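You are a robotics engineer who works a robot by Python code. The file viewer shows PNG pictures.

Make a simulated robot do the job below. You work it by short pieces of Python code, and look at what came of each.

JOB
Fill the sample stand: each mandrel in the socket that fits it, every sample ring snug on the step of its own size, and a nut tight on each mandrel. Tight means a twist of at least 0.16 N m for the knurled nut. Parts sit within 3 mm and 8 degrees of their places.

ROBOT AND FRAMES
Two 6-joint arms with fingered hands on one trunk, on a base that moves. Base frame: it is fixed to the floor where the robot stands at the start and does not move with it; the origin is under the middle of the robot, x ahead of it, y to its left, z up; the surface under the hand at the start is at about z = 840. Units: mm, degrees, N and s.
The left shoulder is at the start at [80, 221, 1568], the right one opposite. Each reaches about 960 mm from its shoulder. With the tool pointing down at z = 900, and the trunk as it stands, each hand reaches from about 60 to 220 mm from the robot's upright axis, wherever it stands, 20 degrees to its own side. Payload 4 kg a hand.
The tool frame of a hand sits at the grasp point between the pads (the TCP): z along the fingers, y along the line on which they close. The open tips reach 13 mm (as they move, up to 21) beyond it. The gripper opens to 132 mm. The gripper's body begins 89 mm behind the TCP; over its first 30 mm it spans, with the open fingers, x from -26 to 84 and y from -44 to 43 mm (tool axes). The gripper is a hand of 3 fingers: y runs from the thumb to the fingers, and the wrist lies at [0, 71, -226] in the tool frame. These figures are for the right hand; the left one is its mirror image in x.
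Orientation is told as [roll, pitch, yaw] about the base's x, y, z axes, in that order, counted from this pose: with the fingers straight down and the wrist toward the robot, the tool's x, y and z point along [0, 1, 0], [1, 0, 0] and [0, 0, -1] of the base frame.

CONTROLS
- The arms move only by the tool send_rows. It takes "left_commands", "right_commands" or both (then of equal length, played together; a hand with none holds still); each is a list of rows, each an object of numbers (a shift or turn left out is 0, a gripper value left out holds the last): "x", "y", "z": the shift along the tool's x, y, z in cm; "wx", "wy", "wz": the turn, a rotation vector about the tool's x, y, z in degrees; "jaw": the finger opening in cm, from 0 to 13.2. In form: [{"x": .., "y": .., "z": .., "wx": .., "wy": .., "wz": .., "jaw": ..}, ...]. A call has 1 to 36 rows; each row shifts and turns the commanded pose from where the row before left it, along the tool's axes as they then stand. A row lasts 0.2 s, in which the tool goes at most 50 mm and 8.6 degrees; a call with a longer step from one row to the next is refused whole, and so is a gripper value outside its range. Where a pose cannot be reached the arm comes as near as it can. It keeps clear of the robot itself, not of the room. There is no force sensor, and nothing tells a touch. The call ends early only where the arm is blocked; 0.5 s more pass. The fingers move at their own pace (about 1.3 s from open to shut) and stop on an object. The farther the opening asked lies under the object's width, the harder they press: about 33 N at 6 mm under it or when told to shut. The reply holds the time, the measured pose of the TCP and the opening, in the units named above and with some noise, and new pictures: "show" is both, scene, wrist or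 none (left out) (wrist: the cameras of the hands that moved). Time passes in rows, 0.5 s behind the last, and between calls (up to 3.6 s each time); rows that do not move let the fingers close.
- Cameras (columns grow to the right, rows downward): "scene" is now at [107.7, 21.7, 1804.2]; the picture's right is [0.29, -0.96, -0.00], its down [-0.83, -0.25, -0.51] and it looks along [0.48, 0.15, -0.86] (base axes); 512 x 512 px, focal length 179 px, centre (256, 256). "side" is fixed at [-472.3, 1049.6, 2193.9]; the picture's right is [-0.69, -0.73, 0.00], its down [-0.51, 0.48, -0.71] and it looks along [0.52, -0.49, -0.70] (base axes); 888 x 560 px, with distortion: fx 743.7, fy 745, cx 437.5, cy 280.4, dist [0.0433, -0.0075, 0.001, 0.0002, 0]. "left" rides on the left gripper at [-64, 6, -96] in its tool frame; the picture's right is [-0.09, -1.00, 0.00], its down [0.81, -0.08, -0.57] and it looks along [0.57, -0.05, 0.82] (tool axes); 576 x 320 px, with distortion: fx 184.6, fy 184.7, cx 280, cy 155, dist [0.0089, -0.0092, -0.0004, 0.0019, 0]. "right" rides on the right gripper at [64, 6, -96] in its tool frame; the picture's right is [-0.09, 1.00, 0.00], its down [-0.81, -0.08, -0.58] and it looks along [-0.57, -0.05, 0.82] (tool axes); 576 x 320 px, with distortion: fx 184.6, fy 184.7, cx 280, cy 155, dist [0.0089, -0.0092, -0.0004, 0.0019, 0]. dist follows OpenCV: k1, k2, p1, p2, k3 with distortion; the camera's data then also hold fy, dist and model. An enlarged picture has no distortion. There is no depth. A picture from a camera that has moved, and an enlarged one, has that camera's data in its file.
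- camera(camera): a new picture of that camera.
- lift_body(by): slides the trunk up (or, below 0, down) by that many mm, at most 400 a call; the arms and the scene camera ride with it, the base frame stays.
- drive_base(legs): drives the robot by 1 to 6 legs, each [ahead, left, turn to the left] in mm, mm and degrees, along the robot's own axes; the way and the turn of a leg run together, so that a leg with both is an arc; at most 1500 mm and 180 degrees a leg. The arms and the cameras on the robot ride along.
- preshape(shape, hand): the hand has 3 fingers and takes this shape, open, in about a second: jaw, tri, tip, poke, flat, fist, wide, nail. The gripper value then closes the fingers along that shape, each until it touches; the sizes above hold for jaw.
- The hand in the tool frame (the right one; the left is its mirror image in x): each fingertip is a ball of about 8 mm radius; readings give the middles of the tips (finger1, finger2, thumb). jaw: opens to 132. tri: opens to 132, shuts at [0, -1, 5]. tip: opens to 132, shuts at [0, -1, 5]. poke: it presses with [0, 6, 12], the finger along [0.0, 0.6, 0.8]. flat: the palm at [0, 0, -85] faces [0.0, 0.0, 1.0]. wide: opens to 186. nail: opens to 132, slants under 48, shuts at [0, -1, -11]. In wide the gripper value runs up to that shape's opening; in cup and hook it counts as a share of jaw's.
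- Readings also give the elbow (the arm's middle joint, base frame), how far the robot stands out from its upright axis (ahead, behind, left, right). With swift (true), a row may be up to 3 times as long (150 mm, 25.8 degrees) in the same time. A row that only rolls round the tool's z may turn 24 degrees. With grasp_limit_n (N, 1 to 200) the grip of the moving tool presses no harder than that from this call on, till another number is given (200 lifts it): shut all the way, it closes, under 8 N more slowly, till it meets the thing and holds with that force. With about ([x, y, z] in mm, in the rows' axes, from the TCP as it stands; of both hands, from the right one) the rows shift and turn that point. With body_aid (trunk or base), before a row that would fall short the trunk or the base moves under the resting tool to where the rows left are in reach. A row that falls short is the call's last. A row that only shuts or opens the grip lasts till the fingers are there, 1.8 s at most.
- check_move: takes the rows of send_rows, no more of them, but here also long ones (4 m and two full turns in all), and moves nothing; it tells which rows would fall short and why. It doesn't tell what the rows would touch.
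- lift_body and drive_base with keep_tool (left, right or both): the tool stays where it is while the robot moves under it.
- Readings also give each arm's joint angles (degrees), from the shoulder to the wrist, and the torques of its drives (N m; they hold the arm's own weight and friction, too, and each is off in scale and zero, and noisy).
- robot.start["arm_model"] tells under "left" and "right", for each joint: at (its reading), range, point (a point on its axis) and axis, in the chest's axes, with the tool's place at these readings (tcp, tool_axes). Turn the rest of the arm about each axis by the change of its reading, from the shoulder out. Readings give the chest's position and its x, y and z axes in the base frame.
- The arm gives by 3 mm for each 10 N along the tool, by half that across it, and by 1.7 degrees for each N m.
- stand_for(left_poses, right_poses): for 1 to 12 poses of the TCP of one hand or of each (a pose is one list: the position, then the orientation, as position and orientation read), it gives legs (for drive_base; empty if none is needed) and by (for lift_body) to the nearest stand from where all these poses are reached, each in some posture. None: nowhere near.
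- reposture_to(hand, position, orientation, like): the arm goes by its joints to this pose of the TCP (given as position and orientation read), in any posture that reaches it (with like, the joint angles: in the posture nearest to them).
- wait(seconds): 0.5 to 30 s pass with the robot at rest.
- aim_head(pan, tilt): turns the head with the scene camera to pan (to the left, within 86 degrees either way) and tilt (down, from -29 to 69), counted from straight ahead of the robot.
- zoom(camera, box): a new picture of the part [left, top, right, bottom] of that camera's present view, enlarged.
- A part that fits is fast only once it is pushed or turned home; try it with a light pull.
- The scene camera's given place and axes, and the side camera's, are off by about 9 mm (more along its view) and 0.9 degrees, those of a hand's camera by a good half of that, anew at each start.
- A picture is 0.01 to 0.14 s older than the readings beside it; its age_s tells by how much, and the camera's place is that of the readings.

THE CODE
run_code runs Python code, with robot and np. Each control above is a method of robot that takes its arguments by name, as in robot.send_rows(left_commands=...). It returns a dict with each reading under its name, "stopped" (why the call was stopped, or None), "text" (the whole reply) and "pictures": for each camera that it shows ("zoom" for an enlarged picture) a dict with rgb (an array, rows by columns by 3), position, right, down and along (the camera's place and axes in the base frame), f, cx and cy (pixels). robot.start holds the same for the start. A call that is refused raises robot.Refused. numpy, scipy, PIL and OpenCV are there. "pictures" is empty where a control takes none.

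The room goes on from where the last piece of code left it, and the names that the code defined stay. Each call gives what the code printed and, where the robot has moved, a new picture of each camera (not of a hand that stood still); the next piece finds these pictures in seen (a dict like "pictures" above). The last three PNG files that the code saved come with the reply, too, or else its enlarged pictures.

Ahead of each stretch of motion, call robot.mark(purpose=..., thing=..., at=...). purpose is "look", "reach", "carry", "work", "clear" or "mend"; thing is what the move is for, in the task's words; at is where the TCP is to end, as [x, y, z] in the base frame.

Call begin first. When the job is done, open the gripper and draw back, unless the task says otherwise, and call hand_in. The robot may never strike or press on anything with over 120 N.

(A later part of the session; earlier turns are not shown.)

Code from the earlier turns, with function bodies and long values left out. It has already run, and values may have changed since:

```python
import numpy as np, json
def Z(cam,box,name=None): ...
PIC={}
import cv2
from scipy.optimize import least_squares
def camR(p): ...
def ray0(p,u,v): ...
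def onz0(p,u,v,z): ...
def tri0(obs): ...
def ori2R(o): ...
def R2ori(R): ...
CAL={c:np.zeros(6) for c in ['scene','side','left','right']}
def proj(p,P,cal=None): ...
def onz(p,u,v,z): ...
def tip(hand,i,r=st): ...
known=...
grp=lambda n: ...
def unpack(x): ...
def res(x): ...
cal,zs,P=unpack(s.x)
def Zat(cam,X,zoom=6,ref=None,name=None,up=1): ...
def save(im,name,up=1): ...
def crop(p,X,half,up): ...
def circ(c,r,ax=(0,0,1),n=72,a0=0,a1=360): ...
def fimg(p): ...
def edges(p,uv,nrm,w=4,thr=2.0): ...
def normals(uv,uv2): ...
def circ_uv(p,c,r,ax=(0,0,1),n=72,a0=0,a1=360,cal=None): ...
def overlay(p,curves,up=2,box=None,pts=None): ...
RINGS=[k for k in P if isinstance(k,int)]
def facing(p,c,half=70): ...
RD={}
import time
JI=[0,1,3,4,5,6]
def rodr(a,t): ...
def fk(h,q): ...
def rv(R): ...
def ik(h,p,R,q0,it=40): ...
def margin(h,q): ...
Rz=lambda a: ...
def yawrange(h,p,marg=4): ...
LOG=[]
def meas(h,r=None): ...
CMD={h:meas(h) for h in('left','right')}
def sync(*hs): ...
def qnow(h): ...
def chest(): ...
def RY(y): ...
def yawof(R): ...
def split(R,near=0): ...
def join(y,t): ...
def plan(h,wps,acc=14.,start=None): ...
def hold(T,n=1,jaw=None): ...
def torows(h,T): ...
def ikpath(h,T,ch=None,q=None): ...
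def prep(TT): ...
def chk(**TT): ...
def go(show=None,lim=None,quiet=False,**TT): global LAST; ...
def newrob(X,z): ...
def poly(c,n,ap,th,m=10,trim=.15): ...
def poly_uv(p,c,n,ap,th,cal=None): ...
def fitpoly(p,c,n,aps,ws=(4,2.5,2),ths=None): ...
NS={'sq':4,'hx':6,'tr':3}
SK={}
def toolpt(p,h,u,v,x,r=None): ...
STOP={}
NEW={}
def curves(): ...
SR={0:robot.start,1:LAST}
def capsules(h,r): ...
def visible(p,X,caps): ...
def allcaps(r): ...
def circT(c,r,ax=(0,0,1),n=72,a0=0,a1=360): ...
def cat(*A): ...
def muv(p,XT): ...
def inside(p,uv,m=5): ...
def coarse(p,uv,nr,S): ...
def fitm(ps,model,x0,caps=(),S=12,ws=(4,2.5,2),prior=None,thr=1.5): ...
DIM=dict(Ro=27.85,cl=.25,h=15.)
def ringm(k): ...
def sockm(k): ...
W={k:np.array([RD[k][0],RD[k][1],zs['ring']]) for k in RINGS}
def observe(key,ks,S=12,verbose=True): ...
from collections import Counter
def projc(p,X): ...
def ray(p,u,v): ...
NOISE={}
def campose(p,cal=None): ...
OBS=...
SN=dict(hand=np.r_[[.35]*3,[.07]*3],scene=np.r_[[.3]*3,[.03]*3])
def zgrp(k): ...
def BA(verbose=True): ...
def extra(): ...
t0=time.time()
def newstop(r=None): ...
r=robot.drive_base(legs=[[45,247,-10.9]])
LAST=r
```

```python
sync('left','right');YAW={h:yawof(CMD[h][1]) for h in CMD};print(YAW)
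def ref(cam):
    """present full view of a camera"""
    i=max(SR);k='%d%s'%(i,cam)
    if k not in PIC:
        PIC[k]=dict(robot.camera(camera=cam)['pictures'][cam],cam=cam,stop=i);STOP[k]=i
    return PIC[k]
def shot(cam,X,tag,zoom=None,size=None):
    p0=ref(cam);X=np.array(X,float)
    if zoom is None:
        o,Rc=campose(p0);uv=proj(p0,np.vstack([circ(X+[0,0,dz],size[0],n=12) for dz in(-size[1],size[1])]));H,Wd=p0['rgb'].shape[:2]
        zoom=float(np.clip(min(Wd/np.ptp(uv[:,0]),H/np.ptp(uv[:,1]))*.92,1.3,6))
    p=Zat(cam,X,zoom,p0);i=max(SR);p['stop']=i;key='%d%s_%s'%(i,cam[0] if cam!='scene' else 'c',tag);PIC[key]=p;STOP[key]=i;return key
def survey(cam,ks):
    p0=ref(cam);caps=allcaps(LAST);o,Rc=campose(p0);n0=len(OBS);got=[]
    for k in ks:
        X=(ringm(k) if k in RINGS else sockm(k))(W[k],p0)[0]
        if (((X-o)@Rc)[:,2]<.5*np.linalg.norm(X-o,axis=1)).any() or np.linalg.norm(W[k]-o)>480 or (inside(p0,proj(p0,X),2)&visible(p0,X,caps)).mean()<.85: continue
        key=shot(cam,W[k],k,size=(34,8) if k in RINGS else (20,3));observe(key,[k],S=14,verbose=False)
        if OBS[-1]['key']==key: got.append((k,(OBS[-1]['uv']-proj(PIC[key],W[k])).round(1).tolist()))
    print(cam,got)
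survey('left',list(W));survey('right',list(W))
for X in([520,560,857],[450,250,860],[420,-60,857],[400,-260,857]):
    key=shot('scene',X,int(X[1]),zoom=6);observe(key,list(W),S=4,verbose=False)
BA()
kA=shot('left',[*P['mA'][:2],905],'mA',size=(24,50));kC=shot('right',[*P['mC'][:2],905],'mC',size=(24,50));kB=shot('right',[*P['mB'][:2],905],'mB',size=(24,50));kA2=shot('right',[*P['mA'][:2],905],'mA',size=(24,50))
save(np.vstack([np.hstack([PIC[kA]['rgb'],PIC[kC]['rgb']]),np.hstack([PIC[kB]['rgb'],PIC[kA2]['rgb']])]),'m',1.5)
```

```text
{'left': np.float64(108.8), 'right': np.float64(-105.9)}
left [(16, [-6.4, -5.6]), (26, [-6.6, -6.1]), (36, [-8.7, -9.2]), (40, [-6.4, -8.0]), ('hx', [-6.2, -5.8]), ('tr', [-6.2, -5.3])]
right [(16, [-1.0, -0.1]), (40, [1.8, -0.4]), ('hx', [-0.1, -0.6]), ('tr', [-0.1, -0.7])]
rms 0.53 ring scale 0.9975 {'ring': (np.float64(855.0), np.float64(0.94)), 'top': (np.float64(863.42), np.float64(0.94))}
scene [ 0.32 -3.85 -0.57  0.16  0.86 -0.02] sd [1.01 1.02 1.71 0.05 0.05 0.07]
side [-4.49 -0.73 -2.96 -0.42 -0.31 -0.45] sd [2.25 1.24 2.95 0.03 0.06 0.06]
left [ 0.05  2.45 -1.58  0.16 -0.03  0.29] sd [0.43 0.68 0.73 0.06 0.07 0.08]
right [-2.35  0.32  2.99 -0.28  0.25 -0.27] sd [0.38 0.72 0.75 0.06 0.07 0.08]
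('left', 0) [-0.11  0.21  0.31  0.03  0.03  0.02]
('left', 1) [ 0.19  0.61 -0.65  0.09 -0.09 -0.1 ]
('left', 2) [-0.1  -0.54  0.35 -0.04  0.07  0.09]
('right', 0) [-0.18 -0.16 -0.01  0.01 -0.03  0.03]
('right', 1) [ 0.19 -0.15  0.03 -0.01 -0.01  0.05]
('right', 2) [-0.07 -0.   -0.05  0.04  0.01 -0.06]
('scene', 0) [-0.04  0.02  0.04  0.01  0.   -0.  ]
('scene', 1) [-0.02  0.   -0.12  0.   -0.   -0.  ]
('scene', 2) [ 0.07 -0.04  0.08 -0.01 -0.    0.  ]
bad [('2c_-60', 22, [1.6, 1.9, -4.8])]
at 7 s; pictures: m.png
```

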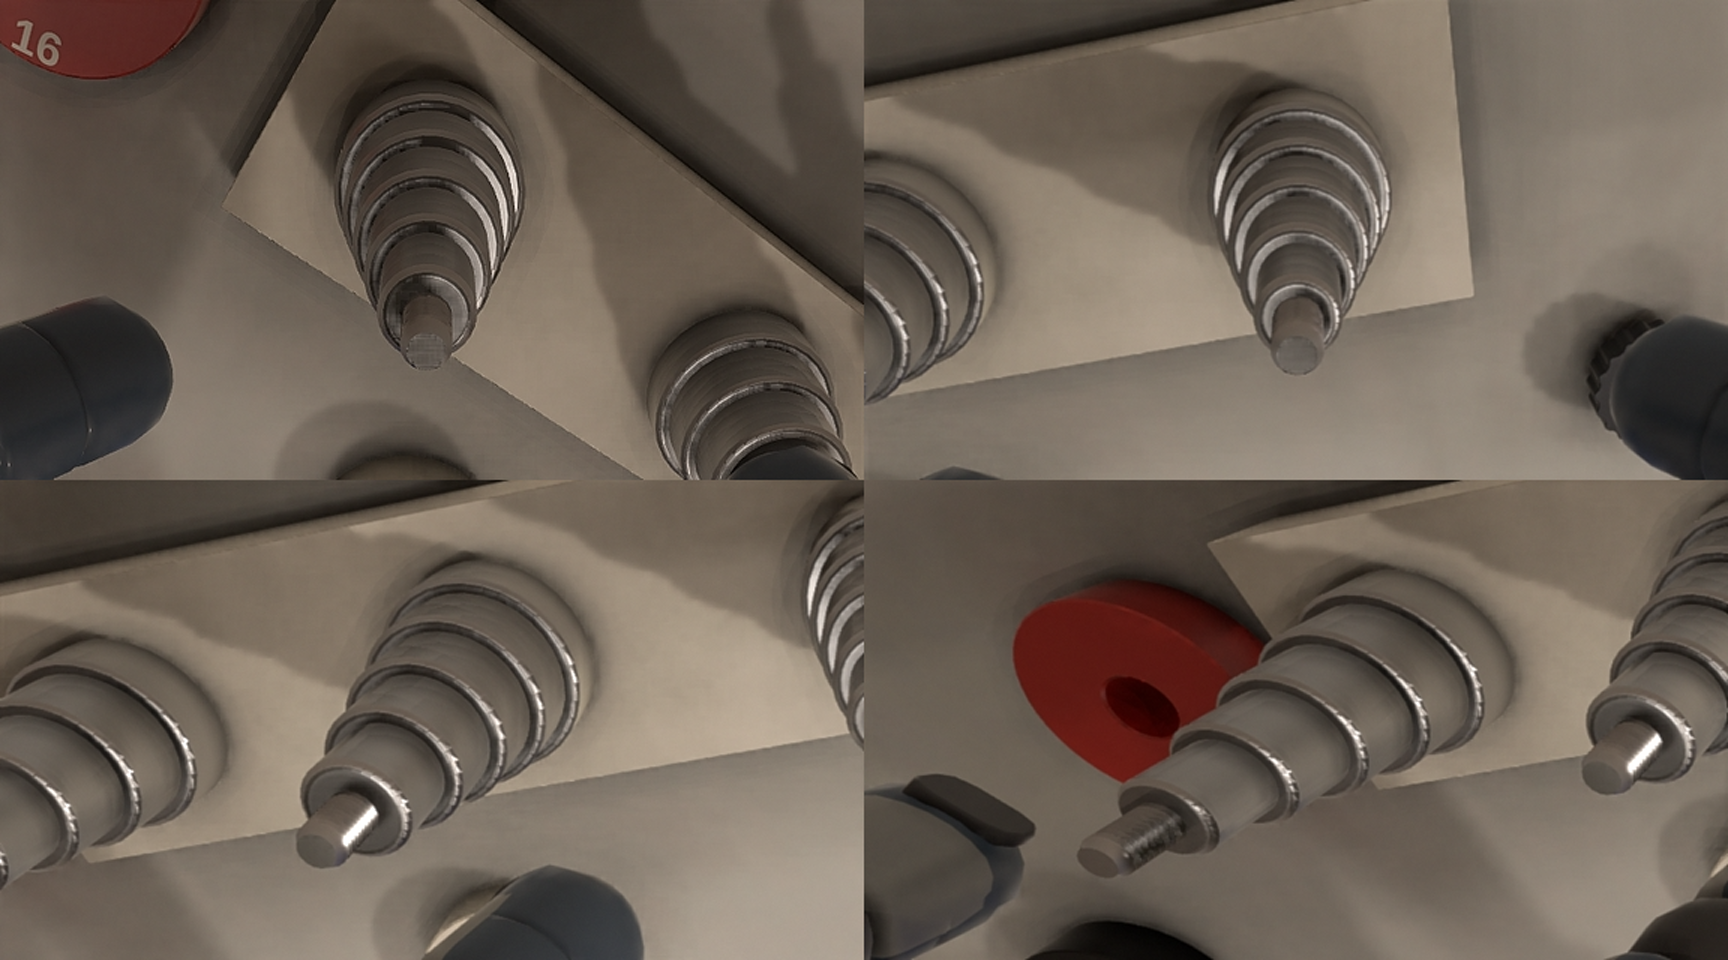

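```python
SN['hand']=np.r_[[.5]*3,[.1]*3]
MD=dict(h=16.,cr=1.0,cz=1.6,rs=4.,ls=16.,cs=.8)
MSZ={'mA':40,'mB':42,'mC':38}
def profile(D,md=None):
    m=md or MD;pr=[]
    for i in range(5):
        r=D/2-3*i;z=m['h']*i;pr+=[(r,z),(r,z+m['h']-m['cz']),(r-m['cr'],z+m['h'])]
    z=5*m['h'];pr+=[(m['rs'],z),(m['rs'],z+m['ls']-m['cs']),(m['rs']-m['cs'],z+m['ls'])]
    return np.array(pr)
def frame(ax):
    ax=np.array(ax,float)/np.linalg.norm(ax);e1=np.cross([0,1,0],ax);e1/=np.linalg.norm(e1);return np.stack([e1,np.cross(ax,e1),ax],1)
def revsel(p,c,ax,pr,zmin=-1,step=5,topface=True):
    """choose contour samples: (vertex j, fraction to j+1, angle)"""
    F=frame(ax);o=F.T@(campose(p)[0]-c);d=np.hypot(o[0],o[1]);a0=np.arctan2(o[1],o[0]);S=[]
    for j in range(len(pr)):
        for a in np.radians(np.arange(0,360,step*(2.5 if pr[j,0]<5 else 1))): S.append((j,0,a,0))
        if j+1<len(pr) and abs(pr[j,0]-pr[j+1,0])<1e-6:
            for t in np.linspace(.08,.92,10):
                for sg in(-1,1): S.append((j,t,a0+sg*np.arccos(pr[j,0]/d),1))
    S=np.array(S);X=revpts(S,pr)[0]
    zz=np.concatenate([np.linspace(pr[j,1],pr[j+1,1],9) for j in range(len(pr)-1)]);rr=np.concatenate([np.linspace(pr[j,0],pr[j+1,0],9) for j in range(len(pr)-1)])
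    D=X-o;t=(zz[None]-o[2])/D[:,2:3];rho=np.hypot(o[0]+t*D[:,:1],o[1]+t*D[:,1:2])
    keep=((rho-rr).min(1)>-.02)&(X[:,2]>zmin)
    if topface: keep|=(S[:,0]==len(pr)-1)
    return S[keep]
def revpts(S,pr):
    j=S[:,0].astype(int);j2=np.minimum(j+1,len(pr)-1);rz=pr[j]+S[:,1:2]*(pr[j2]-pr[j]);a=S[:,2]
    X=np.stack([rz[:,0]*np.cos(a),rz[:,0]*np.sin(a),rz[:,1]],1);T=np.where(S[:,3:4]>0,[0,0,1.],np.stack([-np.sin(a),np.cos(a),0*a],1));return X,T
def manm(D,x0,zmin=3,md=None):
    """x = base centre (3), lean (2, degrees towards x and y)"""
    sel={};axf=lambda x:[np.radians(x[3]),np.radians(x[4]),1]
    def m(x,p):
        if id(p) not in sel: sel[id(p)]=revsel(p,np.array(x0[:3]),axf(x0),profile(D),zmin)
        X,T=revpts(sel[id(p)],profile(D,md(x) if md else None));F=frame(axf(x));return x[:3]+X@F.T,T@F.T
    return m
def mcurves(D,x,p): return [manm(D,x)(np.array(x),p)[0]]
kT=shot('right',[*P['mB'][:2],940],'mBtop',zoom=6)
keys=['h','cr','cz','rs','ls','cs'];MX={}
for m,pk in {'mA':[kA,kA2,'sM'],'mB':[kB,kT,'l1','sM'],'mC':[kC,'1r_mC','1l_mC','l2','sM']}.items():
    x0=np.r_[P[m][:2],859,0,0]
    x0[:]=fitm([PIC[k] for k in pk],manm(MSZ[m],x0),x0,S=6,prior=np.array([5,5,5,1e-3,1e-3]))['x']
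    f=fitm([PIC[k] for k in pk],manm(MSZ[m],x0,md=lambda x:dict(zip(keys,x[5:]))),np.r_[x0,[MD[k] for k in keys]],S=0,ws=(3,2,2),prior=np.r_[5,5,5,1e-3,1e-3,[1]*6])
    print(m,f['x'],f['n'],f['med'].round(2),f['inl'].round(2));MX[m]=f['x']
    for D in(38,40,42):
        g=fitm([PIC[k] for k in pk],manm(D,x0),x0,S=0,prior=np.array([5,5,.3,1e-3,1e-3]));print('   ',D,g['inl'].round(2))
save(np.vstack([cv2.resize(PIC[kT]['rgb'],None,fx=2.5,fy=2.5,interpolation=cv2.INTER_CUBIC),overlay(PIC[kT],[manm(42,MX['mB'][:5],md=lambda x:dict(zip(keys,x[5:])))(MX['mB'],PIC[kT])[0]],2.5)]),'m')
```

```text
mA [638.6  310.09 860.56  -0.     0.    16.06   0.57   0.94   3.74  14.57   0.82] 540 0.37 0.86
    38 0.46
    40 0.77
    42 0.5
mB [621.72 221.99 860.23  -0.    -0.    16.12   0.6    1.02   3.83  14.35   0.92] 656 0.45 0.85
    38 0.53
    40 0.53
    42 0.65
mC [605.4  133.52 860.46   0.    -0.    16.01   0.48   0.99   3.91  14.83   0.97] 785 0.45 0.74
    38 0.62
    40 0.48
    42 0.51
at 7 s; pictures: m.png
```

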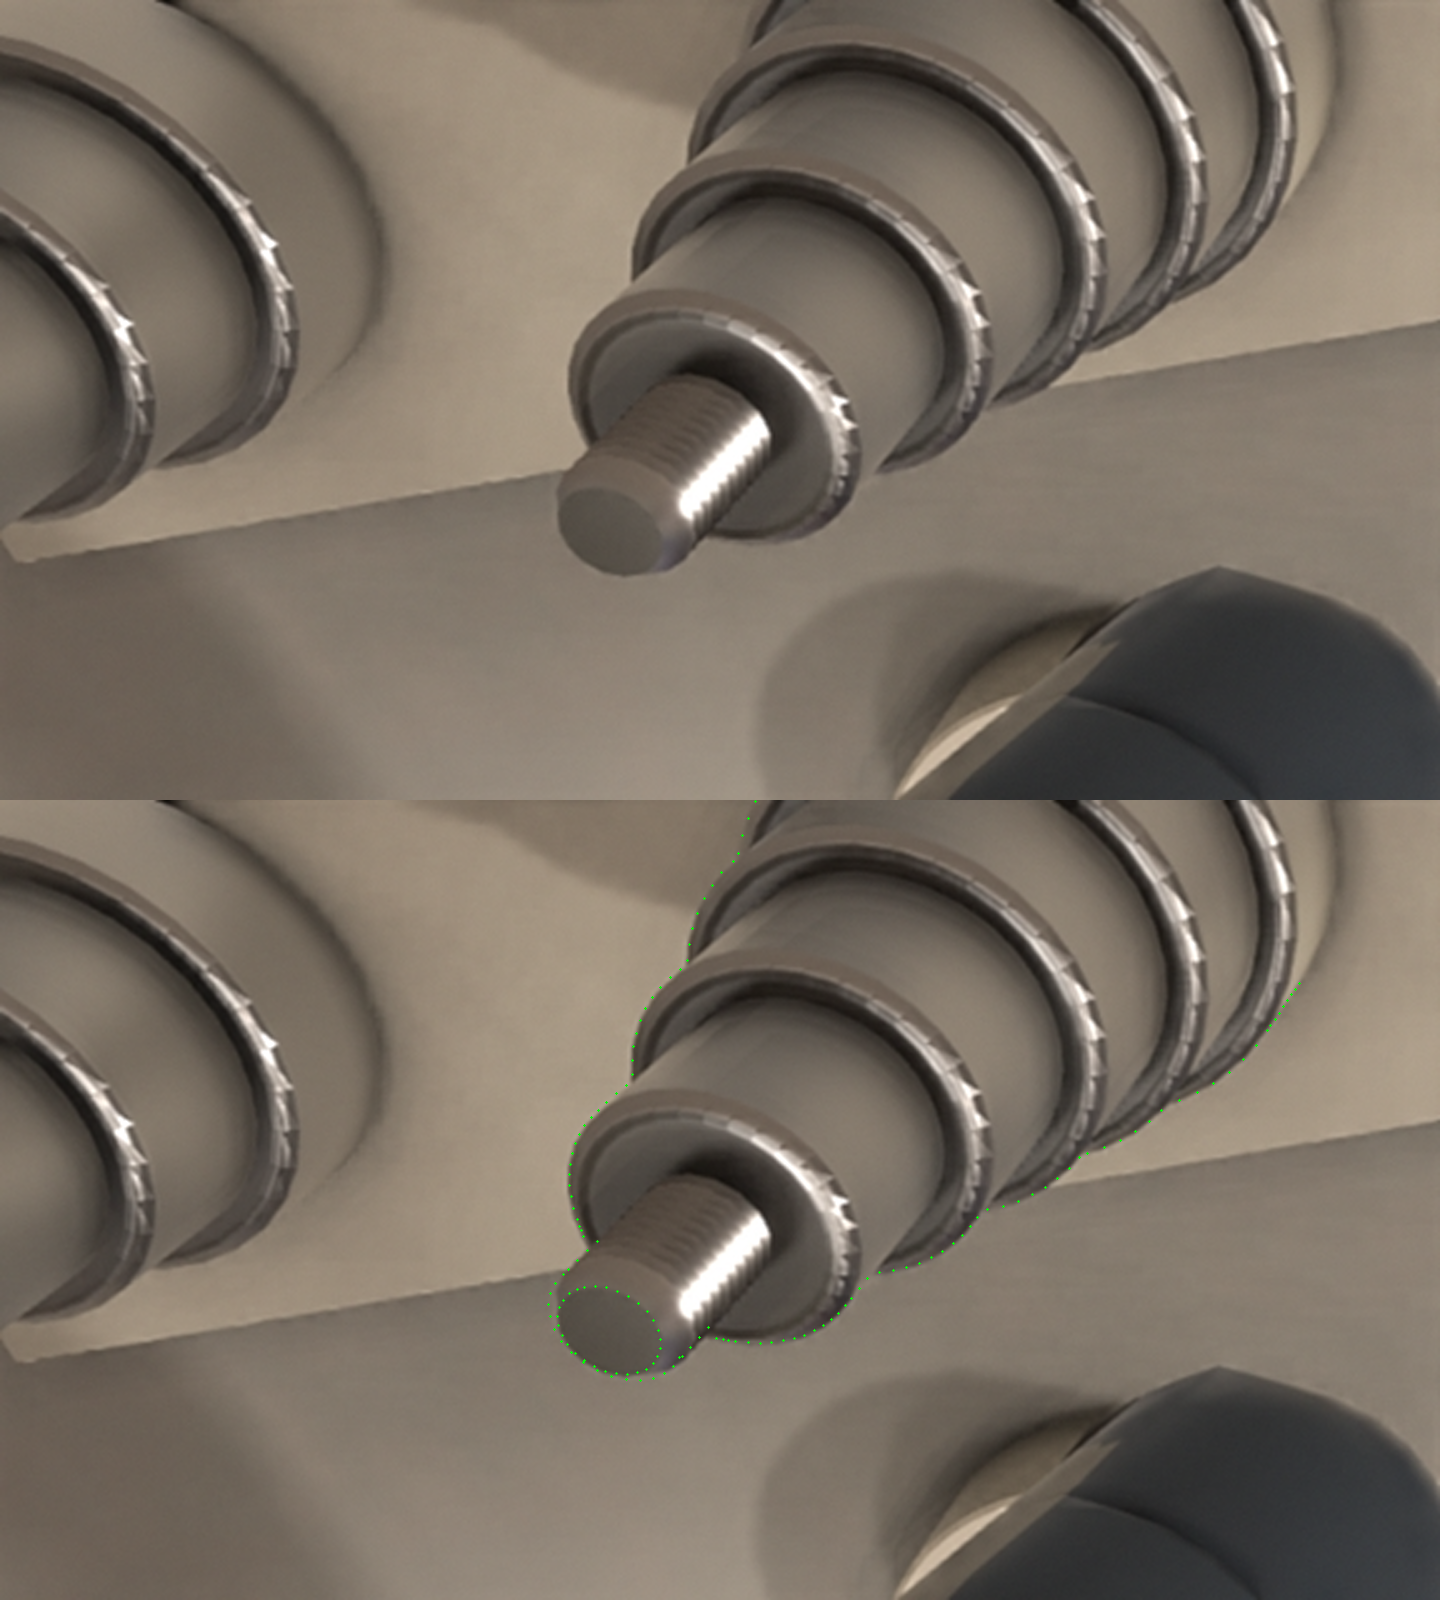

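```python
MD=dict(h=16.,cr=.6,cz=1.05,rs=3.9,ls=15.,csr=1.0,csz=1.8)
def profile(D,md=None):
    m=md or MD;pr=[]
    for i in range(5):
        r=D/2-3*i;z=m['h']*i;pr+=[(r,z),(r,z+m['h']-m['cz']),(r-m['cr'],z+m['h'])]
    z=5*m['h'];pr+=[(m['rs'],z),(m['rs'],z+m['ls']-m['csz']),(m['rs']-m['csr'],z+m['ls'])]
    return np.array(pr)
keys=list(MD)
for pk,m in[(kT,'mB'),(kA2,'mA'),('l2','mC'),('1r_mC','mC'),('l1','mB')]:
    x0=MX[m][:5].copy();f=fitm(PIC[pk],manm(MSZ[m],x0),x0,S=5,prior=np.array([5,5,5,1e-3,1e-3]));x0=f['x']
    g=fitm(PIC[pk],manm(MSZ[m],x0,md=lambda x:dict(zip(keys,x[5:]))),np.r_[x0,[MD[k] for k in keys]],S=0,ws=(3,2,2),prior=np.r_[5,5,5,1e-3,1e-3,[.5]*7])
    print(pk,x0[:3],f['inl'].round(2),g['x'],g['inl'].round(2))
def seem(key,m,x0,caps=(),S=6,lean=1e-3,zs=5):
    return fitm(PIC[key],manm(MSZ[m],x0),x0,caps,S=S,prior=np.array([5,5,zs,lean,lean]))
for key,m in[(kA,'mA'),(kC,'mC')]:
    f=seem(key,m,MX[m][:5],allcaps(LAST),zs=.05);print(key,f['x'],f['inl'])
gC=f['x'][:3].copy()
def gpos(c,yaw,Rr,zball):
    """TCP that puts the three tips round a cylinder of radius Rr at c"""
    yo=-.5+((Rr+8)-np.sqrt((Rr+8)**2-144))/2
    return np.array([c[0],c[1],zball+4.7])-yo*RY(yaw)[:,1]
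def true_pose(h):
    p,Rr=meas(h);n=NOISE.get((h,max(SR))) if SR[max(SR)] is LAST else None
    return (p,Rr) if n is None else (p+n[:3],cv2.Rodrigues(np.radians(n[3:]))[0]@Rr)
CMD['right']=true_pose('right');CMD['left']=true_pose('left')
g=gpos(gC,-105.9,16,gC[2]+25.5);print(g,CMD['right'][0])
T=plan('right',[dict(p=[g[0],g[1],960],yaw=-105.9,tilt=(0,0),jaw=56,v=30),dict(p=g,v=25)])
robot.mark(purpose='reach',thing='38 mandrel (hexagonal socket)',at=g.tolist())
r=go(right=T,show='wrist');newstop();print(r['right_fingertips'])
key=shot('right',gC+[0,0,45],'mC',size=(24,52));f=seem(key,'mC',np.r_[gC,0,0],allcaps(LAST),S=12);t,Rr=meas('right');print(f['x'],f['inl'],'in tool',Rr.T@(f['x'][:3]-t))
save(overlay(PIC[key],mcurves(38,f['x'],PIC[key]),2),'m')
```

```text
2r_mBtop [621.47 222.58 859.64] 0.84 [621.38 222.77 858.75  -0.    -0.    16.18   0.53   0.65   3.93  14.54   0.98   2.02] 0.94
2r_mA [638.47 310.84 859.95] 0.8 [638.48 310.76 860.34  -0.     0.    16.01   0.6    0.86   3.89  14.58   0.97   2.11] 0.87
l2 [605.35 133.52 860.2 ] 0.77 [604.64 133.3  858.47   0.    -0.    16.12   0.6    0.58   3.96  14.52   0.98   2.06] 0.96
1r_mC [605.44 134.84 859.07] 0.78 [605.44 134.86 859.12   0.    -0.    16.01   0.57   1.06   3.9   14.87   0.95   1.95] 0.81
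l1 [620.56 223.62 855.25] 0.83 [620.54 223.64 854.67  -0.    -0.    16.13   0.6    1.03   3.83  14.97   0.82   1.84] 0.86
2l_mA [638.58 310.01 860.56  -0.     0.  ] 0.9133858267716536
2r_mC [604.77 133.6  860.46   0.    -0.  ] 0.784
[605.07 134.66 890.66] [ 604.53  130.   1006.05]
t 9.2 right [602.3 133.5 891. ] off [-2.77 -1.16  0.34] [ 0.04 -0.22 -0.  ] w 55.5
[[13.0, 35.5, 5.5], [-11.8, 34.8, 4.8], [0.2, -35.6, 4.2]]
[605.   132.43 859.47  -0.    -0.  ] 0.8871794871794871 in tool [ 2.78  0.34 31.54]
at 9 s; pictures: scene, right, side, m.png
```

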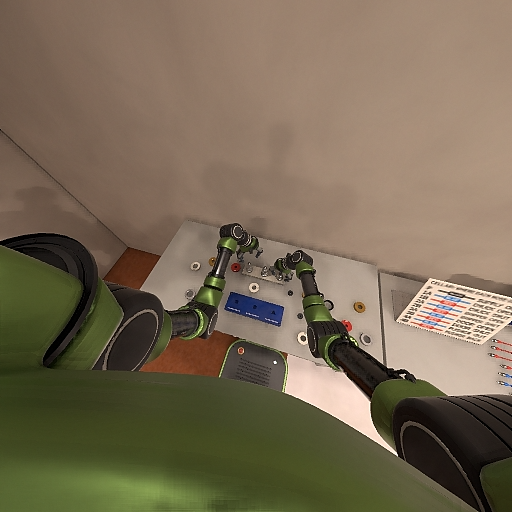

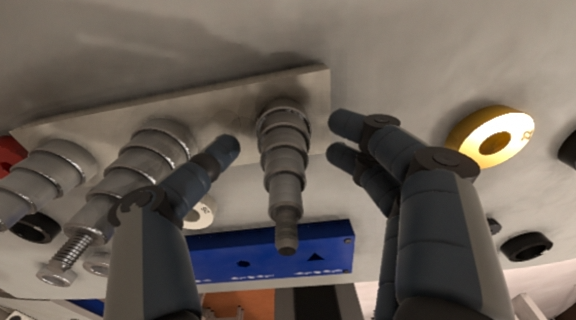

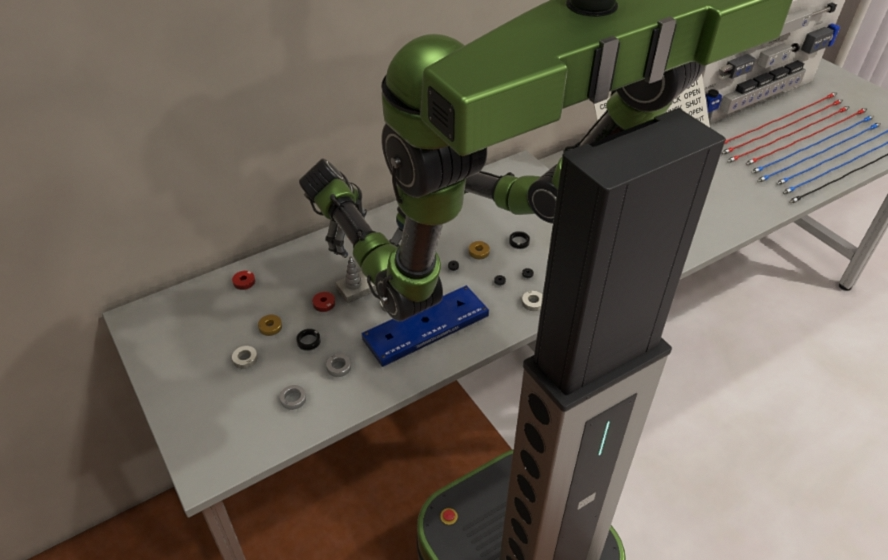

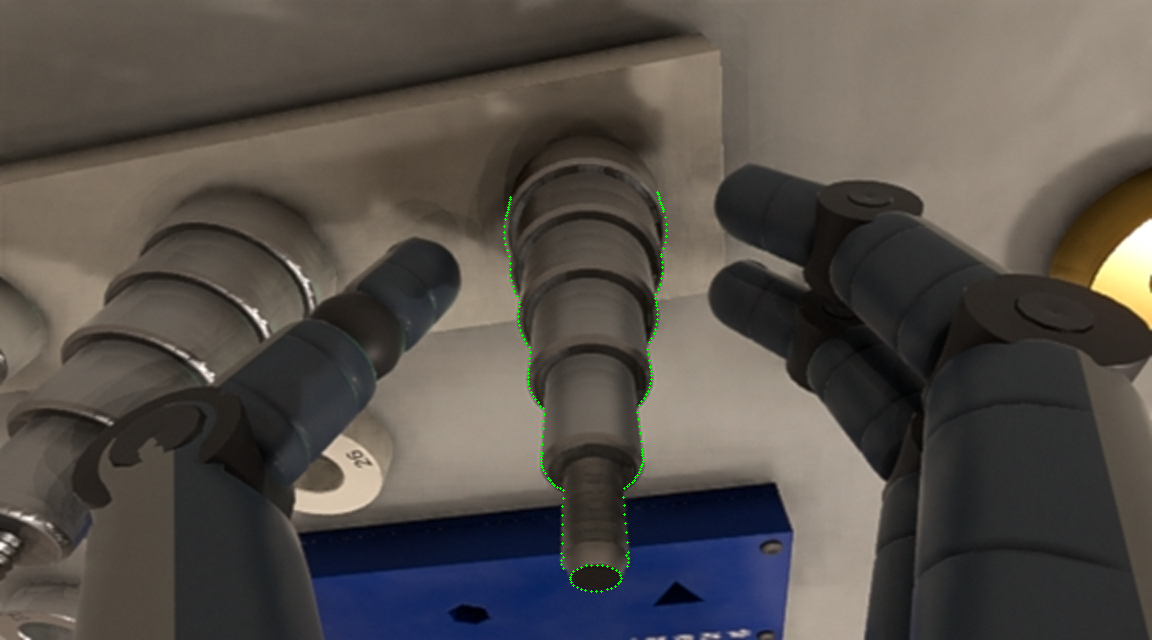

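```python
print(LAST['text'])
MD.update(ls=14.7,csz=2.0,cz=.9)
survey('right',list(W));BA()
def fkw(h,r):
    A=np.array(r['chest axes']).T;U,_,Vt=np.linalg.svd(A);A=U@Vt;x,Rr,_,_=fk(h,np.array(r[h+'_joint angles'])[JI]);return np.array(r['chest position'])+A@x,A@Rr
for i,r in SR.items():
    for h in('left','right'):
        x,Rr=fkw(h,r);p,Rm=meas(h,r);print(i,h,p-x,np.degrees(rv(Rm@Rr.T)),p)
f=seem(key,'mC',np.r_[gC,0,0],allcaps(LAST),S=12);t,Rr=true_pose('right');print(f['x'],f['inl'],'in tool',Rr.T@(f['x'][:3]-t))
print(seem(kC,'mC',np.r_[gC,0,0],S=6)['x'])
```

```text
t: 9.2
left_position: [639.2, 306.3, 1005.1]
left_orientation: [0.2, 0.1, 108.8]
left_gripper_width: 61.3
left_shape: jaw
left_fingertips: [[-11.9, 38.3, 4.8], [12.3, 38.3, 5.4], [-0.4, -39.4, 4.8]]
left_joint angles: [2.0, 7.6, 0.0, 93.7, 35.2, -81.7, 118.7]
left_joint torques: [-1.7, 8.9, -1.41, 8.27, 0.18, 0.75, 0.09]
left_elbow: [272.0, 425.7, 1200.0]
right_position: [602.3, 133.5, 891.0]
right_orientation: [0.2, 0.1, -105.9]
right_gripper_width: 55.5
right_shape: jaw
right_fingertips: [[13.0, 35.5, 5.5], [-11.8, 34.8, 4.8], [0.2, -35.6, 4.2]]
right_joint angles: [-18.0, 18.0, 0.0, 60.6, 40.2, -66.4, 100.1]
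right_joint torques: [-0.05, 13.74, 0.17, 6.13, 0.26, 0.11, -0.21]
right_elbow: [258.2, 26.8, 1220.0]
right joints allow a turn about the tool's z of: [50.0, -70.0]
trunk travel left (down, up): [-821.0, 19.0]
robot x, y, heading: [67.5, 239.8, -11.3]
stands out: [634.0, 290.0, 296.0, 311.0]
chest position: [72.2, 240.1, 1568.9]
chest axes: [[0.9815, -0.1914, -0.0024], [0.1914, 0.9815, -0.0004], [0.0025, -0.0001, 1.0]]
head pan, tilt: [16.8, 59.4]
right [('hx', [4.6, -4.9]), ('tr', [5.0, -5.9])]
rms 0.52 ring scale 0.9976 {'ring': (np.float64(854.76), np.float64(1.02)), 'top': (np.float64(863.16), np.float64(1.01))}
scene [ 0.27 -3.75 -0.42  0.16  0.87 -0.  ] sd [1.1  1.06 1.77 0.05 0.06 0.08]
side [-4.84 -0.56 -2.86 -0.42 -0.3  -0.44] sd [2.5  1.28 3.15 0.03 0.07 0.06]
left [ 0.14  2.27 -1.4   0.16 -0.04  0.28] sd [0.51 0.75 0.79 0.07 0.08 0.09]
right [-2.44  0.6   3.22 -0.27  0.22 -0.22] sd [0.45 0.77 0.8  0.07 0.08 0.09]
('left', 0) [-0.14  0.21  0.4   0.01  0.03  0.01]
('left', 1) [ 0.17  0.6  -0.71  0.09 -0.08 -0.11]
('left', 2) [-0.08 -0.57  0.36 -0.04  0.07  0.08]
('right', 0) [-0.22 -0.16 -0.02  0.03 -0.06  0.05]
('right', 1) [ 0.45 -0.37 -0.14 -0.01 -0.01  0.09]
('right', 2) [ 0.   -0.38 -0.25  0.06 -0.01 -0.04]
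('right', 3) [-0.31  0.64  0.36  0.01  0.06 -0.07]
('scene', 0) [-0.05  0.02  0.05  0.01  0.01 -0.  ]
('scene', 1) [-0.03  0.   -0.12  0.    0.   -0.  ]
('scene', 2) [ 0.08 -0.04  0.08 -0.01 -0.    0.  ]
bad [('2c_-60', 22, [1.6, 1.9, -4.8])]
0 left [ 2.44 -0.6  -2.05] [-0.01  0.21  0.11] [ 727.9  220.8 1050.5]
0 right [ 1.83 -0.05 -3.08] [0.05 0.28 0.02] [ 666.7 -150.6 1047.3]
1 left [ 2.24  1.99 -2.7 ] [-0.02  0.27  0.01] [ 546.8  175.5 1004.4]
1 right [ 2.39  0.22 -3.38] [-0.01  0.23  0.02] [ 545.1   -7.2 1005.6]
2 left [ 3.01  0.96 -2.44] [-0.03  0.32 -0.01] [ 639.6  309.8 1004.7]
2 right [ 5.27 -0.91 -2.42] [0.02 0.22 0.05] [ 604.6  130.  1006.1]
3 left [ 4.01 -0.79 -2.42] [-0.02  0.28  0.1 ] [ 639.2  306.3 1005.1]
3 right [ 2.09 -1.24 -3.61] [ 0.09  0.2  -0.01] [602.3 133.5 891. ]
[604.57 133.28 860.14  -0.    -0.  ] 0.8963730569948186 in tool [ 2.64  0.17 31.23]
[602.61 134.26 855.77  -0.    -0.  ]
at 9 s; pictures: 096_zoom.png, 097_zoom.png, 098_zoom.png
```

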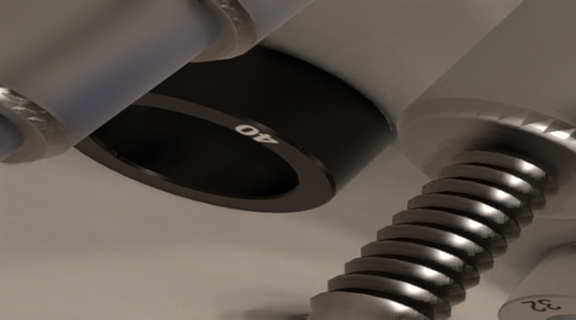

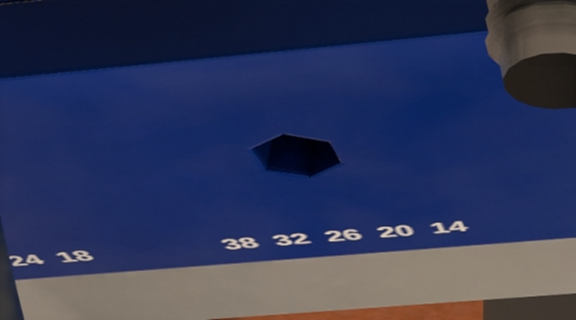

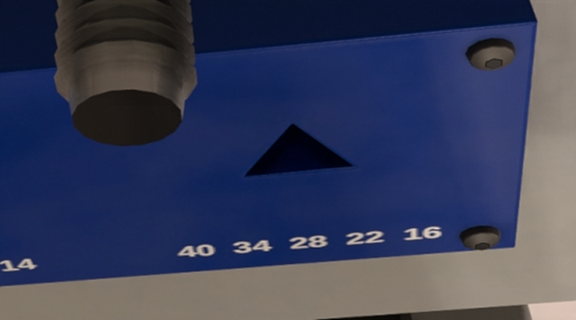

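```python
def settle(T,n=2): return list(T)+hold(T[-1],n)
p0,Rr=CMD['right'];p1=p0+Rr@np.array([2.64,-.9,.3])
T=[(p1,Rr,44),(p1,Rr,None),(p1,Rr,18)]+hold((p1,Rr),2)
robot.mark(purpose='carry',thing='38 mandrel to the hexagonal socket',at=(p1+[0,0,52]).tolist())
T+=plan('right',[dict(d=[0,0,20],v=8,b=0),dict(d=[0,0,32],v=20)],start=(p1,Rr))
r=go(right=settle(T),show='wrist');newstop();print(r['right_fingertips'],r['right_joint torques'],r['left_position'])
def held_mandrel(h,m,c_tool,tag='held'):
    t,Rr=true_pose(h);c=t+Rr@np.array(c_tool);key=shot(h,c+[0,0,47],tag,size=(23,50))
    caps=capsules(h,LAST)
    f=fitm(PIC[key],manm(MSZ[m],np.r_[c,0,0]),np.r_[c,0,0],caps,S=14,prior=np.array([5,5,5,3,3]))
    f=fitm(PIC[key],manm(MSZ[m],f['x']),f['x'],caps,S=0,ws=(3,2,2),prior=np.array([5,5,5,3,3]))
    x=f['x'];ax=frame([np.radians(x[3]),np.radians(x[4]),1])[:,2]
    print('held',x,'inl',f['inl'].round(2),'tool',Rr.T@(x[:3]-t),np.degrees(Rr.T@ax)[:2]);return x,key
xC,key=held_mandrel('right','mC',[0,1.1,31])
k2=shot('left',xC[:3],'key',zoom=6);k3=shot('scene',xC[:3],'key',zoom=6);k4=shot('right',gC,'hole',zoom=4)
save(np.vstack([np.hstack([overlay(PIC[key],mcurves(38,xC,PIC[key]),1),PIC[k2]['rgb']]),np.hstack([PIC[k4]['rgb'],cv2.copyMakeBorder(PIC[k3]['rgb'][96:416],0,0,0,64,0)])]),'m',1.5)
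```

```text
t 12.3 right [605.9 133.7 943.2] off [-1.96 -1.11  0.84] [-0.05 -0.19 -0.  ] w 27.4
[[11.8, 19.9, 3.9], [-11.8, 20.9, 5.6], [0.2, -18.2, 1.5]] [0.56, 16.34, -0.1, 8.22, 0.38, 0.1, -0.08] [639.4, 306.3, 1004.9]
held [601.26 131.78 912.82   2.62  -1.81] inl 0.56 tool [-4.04  3.12 30.37] [3.21 1.02]
at 12 s; pictures: scene, right, side, m.png
```

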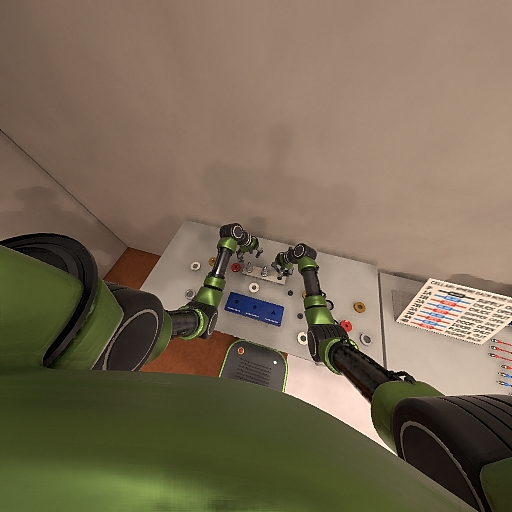

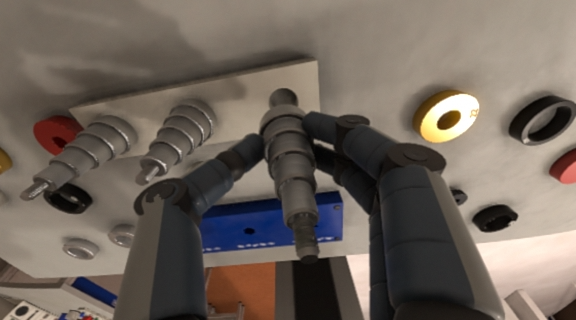

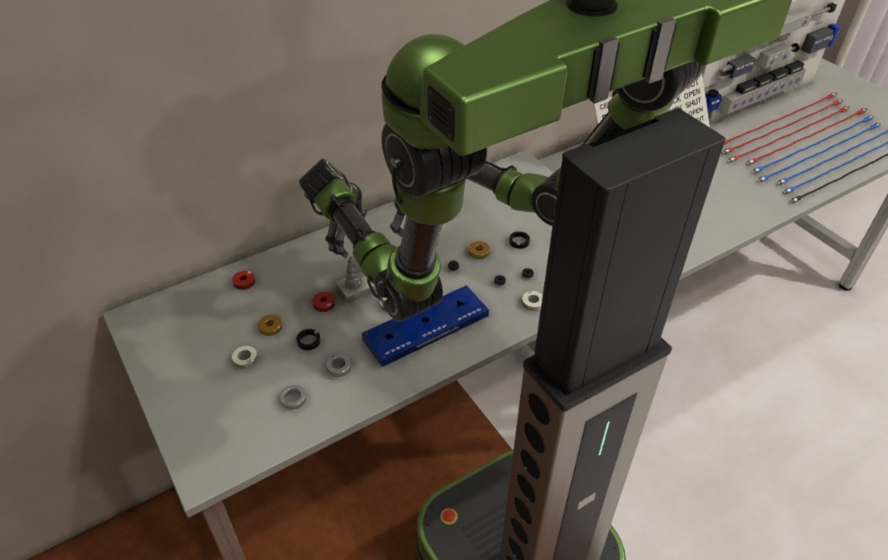

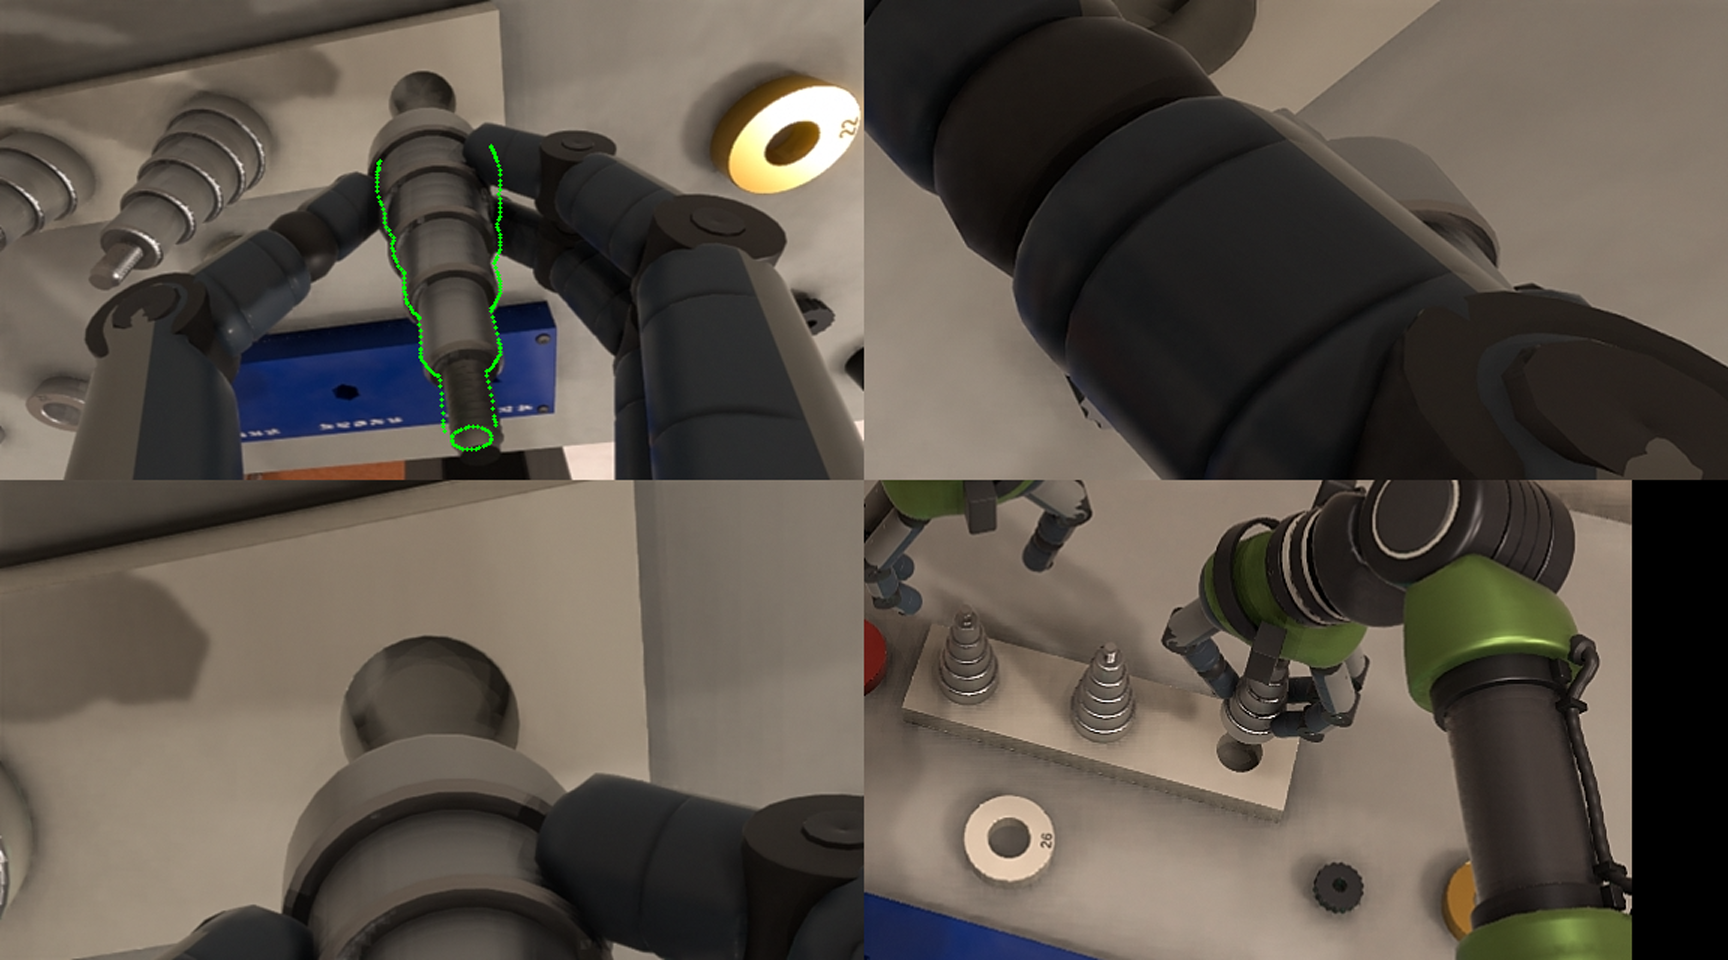

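```python
def escore(p,XT,caps):
    if '_g' not in p: coarse(p,np.array([[9.,9.]]),np.array([[1.,0]]),1)
    uv,nr=muv(p,XT);ok=inside(p,uv);gx,gy=p['_g'];u=np.round(uv[ok,0]).astype(int);v=np.round(uv[ok,1]).astype(int)
    return np.sqrt(np.minimum(np.linalg.norm(gx[v,u]*nr[ok,:1]+gy[v,u]*nr[ok,1:],axis=1),15)).sum()/len(uv)
def axis_of(x): return frame([np.radians(x[3]),np.radians(x[4]),1])[:,2]
def held_mandrel(h,m,c_tool,lean_tool=None,more=(),tag='held'):
    t,Rr=true_pose(h);c=t+Rr@np.array(c_tool);caps=capsules(h,LAST);D=MSZ[m]
    ax=-Rr[:,2] if lean_tool is None else Rr@lean_tool
    x=np.r_[c,np.degrees(ax[:2]/ax[2])]
    key=shot(h,c+47*ax,tag,size=(23,52));p=PIC[key]
    if lean_tool is None:
        from scipy.optimize import differential_evolution
        mm=manm(D,x,zmin=-1);vis=visible(p,mm(x,p)[0],caps)
        def toX(a):
            g=c+25*ax+Rr@a[:3];b=Rr@np.r_[np.radians(a[3:]),-1];b/=np.linalg.norm(b);return np.r_[g-25*b,np.degrees(b[:2]/b[2])]
        s=differential_evolution(lambda a:-escore(p,[q[vis] for q in mm(toX(a),p)],caps),[(-2,2),(-3,3),(-4,4),(-6,6),(-8,8)],seed=1,popsize=16,maxiter=60,tol=1e-4,polish=False);x=toX(s.x)
    ps=[p]+[PIC[shot(h,x[:3]+z*axis_of(x),tag+str(z),size=(rr,hh))] for z,rr,hh in[(14,D/2+2,16),(80,11,17)]]+[PIC[k] for k in more]
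    for ws in[(4,3,2.5),(2.5,2)]:
        f=fitm(ps,manm(D,x,zmin=-1),x,allcaps(LAST),S=0,ws=ws,prior=np.array([5,5,5,3,3]));x=f['x']
    ct,at=Rr.T@(x[:3]-t),Rr.T@axis_of(x)
    print('held',x,'inl',f['inl'].round(2),f['med'].round(2),'tool',ct,np.degrees(at[:2]))
    return x,ct,at,ps
xC,ctC,atC,ps=held_mandrel('right','mC',[0,1.1,31])
ims=[overlay(p,[manm(38,xC,zmin=-1)(xC,p)[0]],1.5) for p in ps]+[overlay(PIC[k3],[manm(38,xC,zmin=-1)(xC,PIC[k3])[0]],3,box=[112,176,400,336])]
save(np.vstack([np.hstack(ims[:2]),np.hstack(ims[2:])]),'m')
```

```text
held [604.03 134.45 914.55  -0.13  -3.8 ] inl 0.88 0.39 tool [-2.1  -0.21 28.64] [1.11 3.69]
at 12 s; pictures: m.png
```

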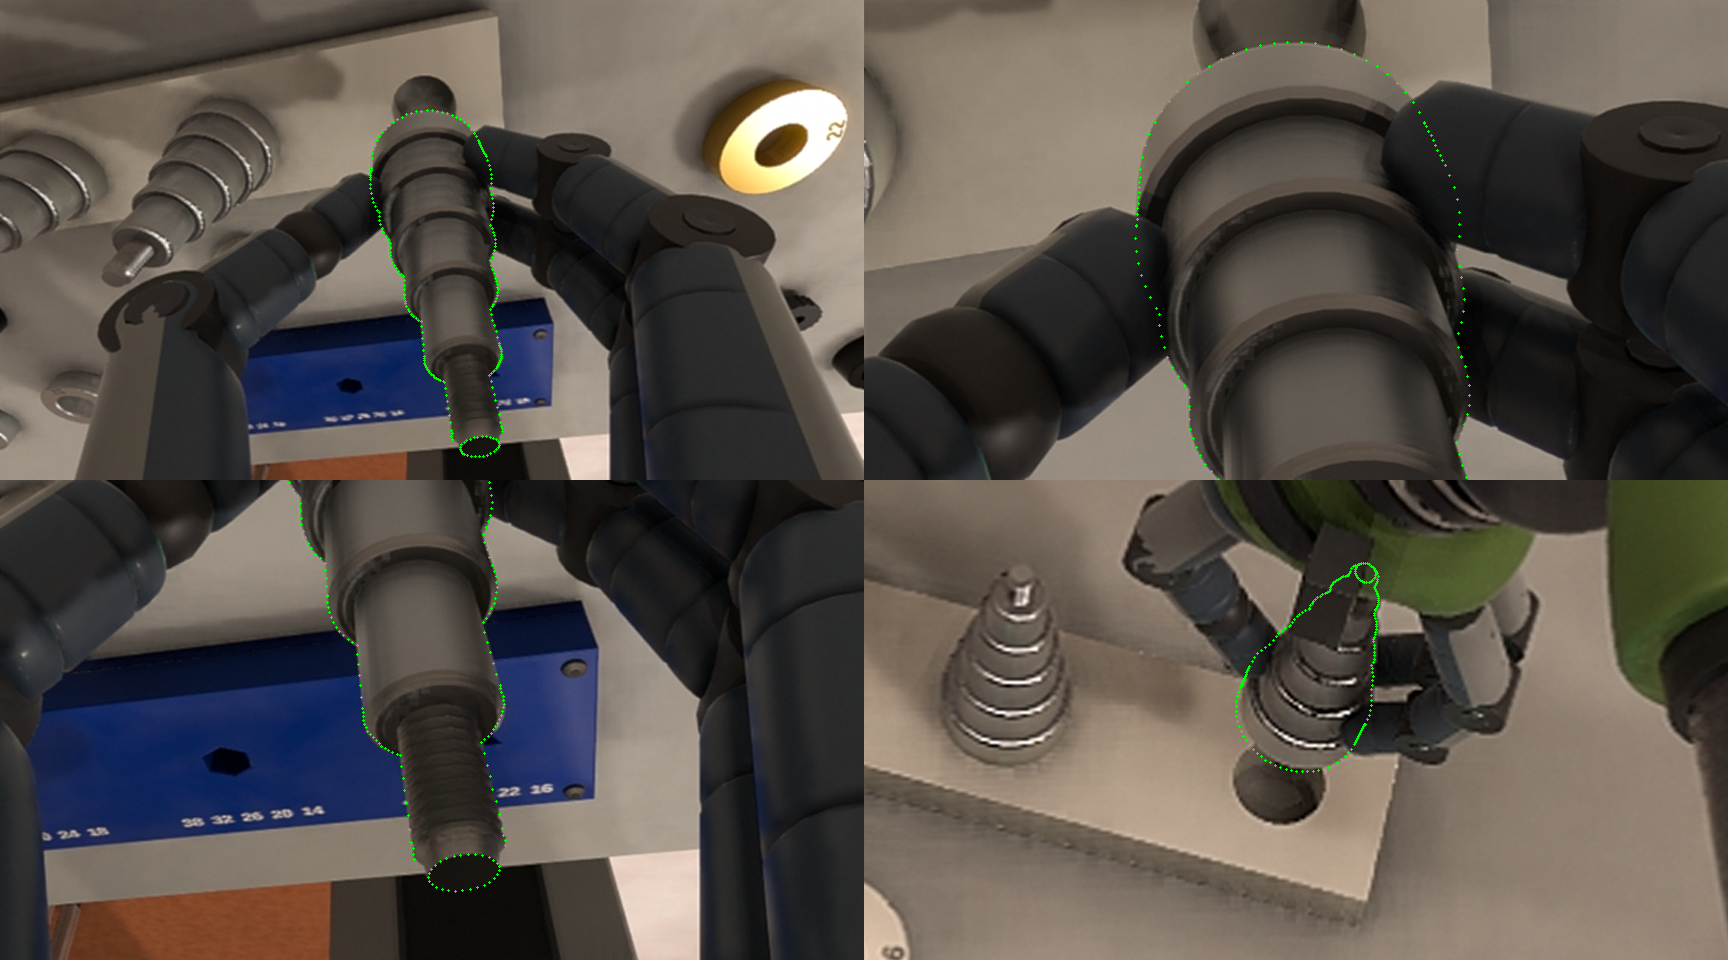

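```python
def upright(at,yaw):
    Rr=RY(yaw);a=Rr@at;k=np.cross(a,[0,0,1.]);return cv2.Rodrigues(k/np.linalg.norm(k)*np.arcsin(np.linalg.norm(k)))[0]@Rr if np.linalg.norm(k)>1e-9 else Rr
def wp(p,Rr,near,**kw):
    y,t=split(Rr,near);return dict(p=np.array(p,float),yaw=y,tilt=t,**kw)
def place_pose(ct,at,X,yaw):
    Rr=upright(at,yaw);return np.array(X,float)-Rr@ct,Rr
def resync(h,a=1.):
    """take the true pose as the commanded one (in free air)"""
    p,Rr=true_pose(h);p0,Q=CMD[h];CMD[h]=(p0+a*(p-p0),cv2.Rodrigues(a*rv(Rr@Q.T))[0]@Q)
resync('right')
for y in(-130,-120,-60,-50):
    p,Rr=place_pose(ctC,atC,W['hx']+[0,0,20],y);Q,E=ikpath('right',plan('right',[wp(p,Rr,y)]));print(y,Q[-1],E.max().round(1))
p,Rr=place_pose(ctC,atC,W['hx']+[0,0,36],-95)
pm=p*.6+CMD['right'][0]*.4;pm[2]=CMD['right'][0][2]
T=plan('right',[wp(pm,Rr,-95,b=50,v=40),wp(p,Rr,-95,v=30)])
chk(right=T)
robot.mark(purpose='carry',thing='38 mandrel to the hexagonal socket',at=p.tolist())
r=go(right=settle(T),show='wrist');newstop();print(r['right_fingertips'],r['left_position'])
t,Rr=true_pose('right');c=t+Rr@ctC
k2=shot('left',c-[0,0,10],'key',zoom=6);k3=shot('side',c-[0,0,10],'key',zoom=6)
save(np.vstack([cv2.resize(PIC[k2]['rgb'],None,fx=2.5,fy=2.5,interpolation=cv2.INTER_CUBIC),crop(PIC[k3],c-[0,0,10],(144,70),5)]),'m')
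```

```text
-130 [-47.43  -3.6   91.36   9.08 -52.43 162.76] 0.0
-120 [-45.96  -3.19  90.93  16.88 -54.99 148.89] 0.0
-60 [-41.18   3.72  83.2   36.43 -86.59  87.62] 0.0
-50 [-41.22   5.23  81.39  35.96 -92.23  79.42] 0.0
right 9 rows; ik err 0.0 margin 39.3 end [-43.  -1.  92.  30. -69. 121.] max dq 4.6
every row is in reach
right fingertips at the last pose, as now bent (base frame): [[438.0, 240.0, 925.0], [414.0, 240.0, 924.0], [430.0, 278.0, 925.0]]
t 14.6 right [428.9 259.5 928.7] off [ 1.29 -1.01  0.91] [ 0.13  0.5  -0.1 ] w 27.4
[[11.8, 19.9, 3.9], [-11.8, 20.9, 5.6], [0.2, -18.2, 1.5]] [639.6, 306.4, 1004.8]
at 15 s; pictures: scene, right, side, m.png
```

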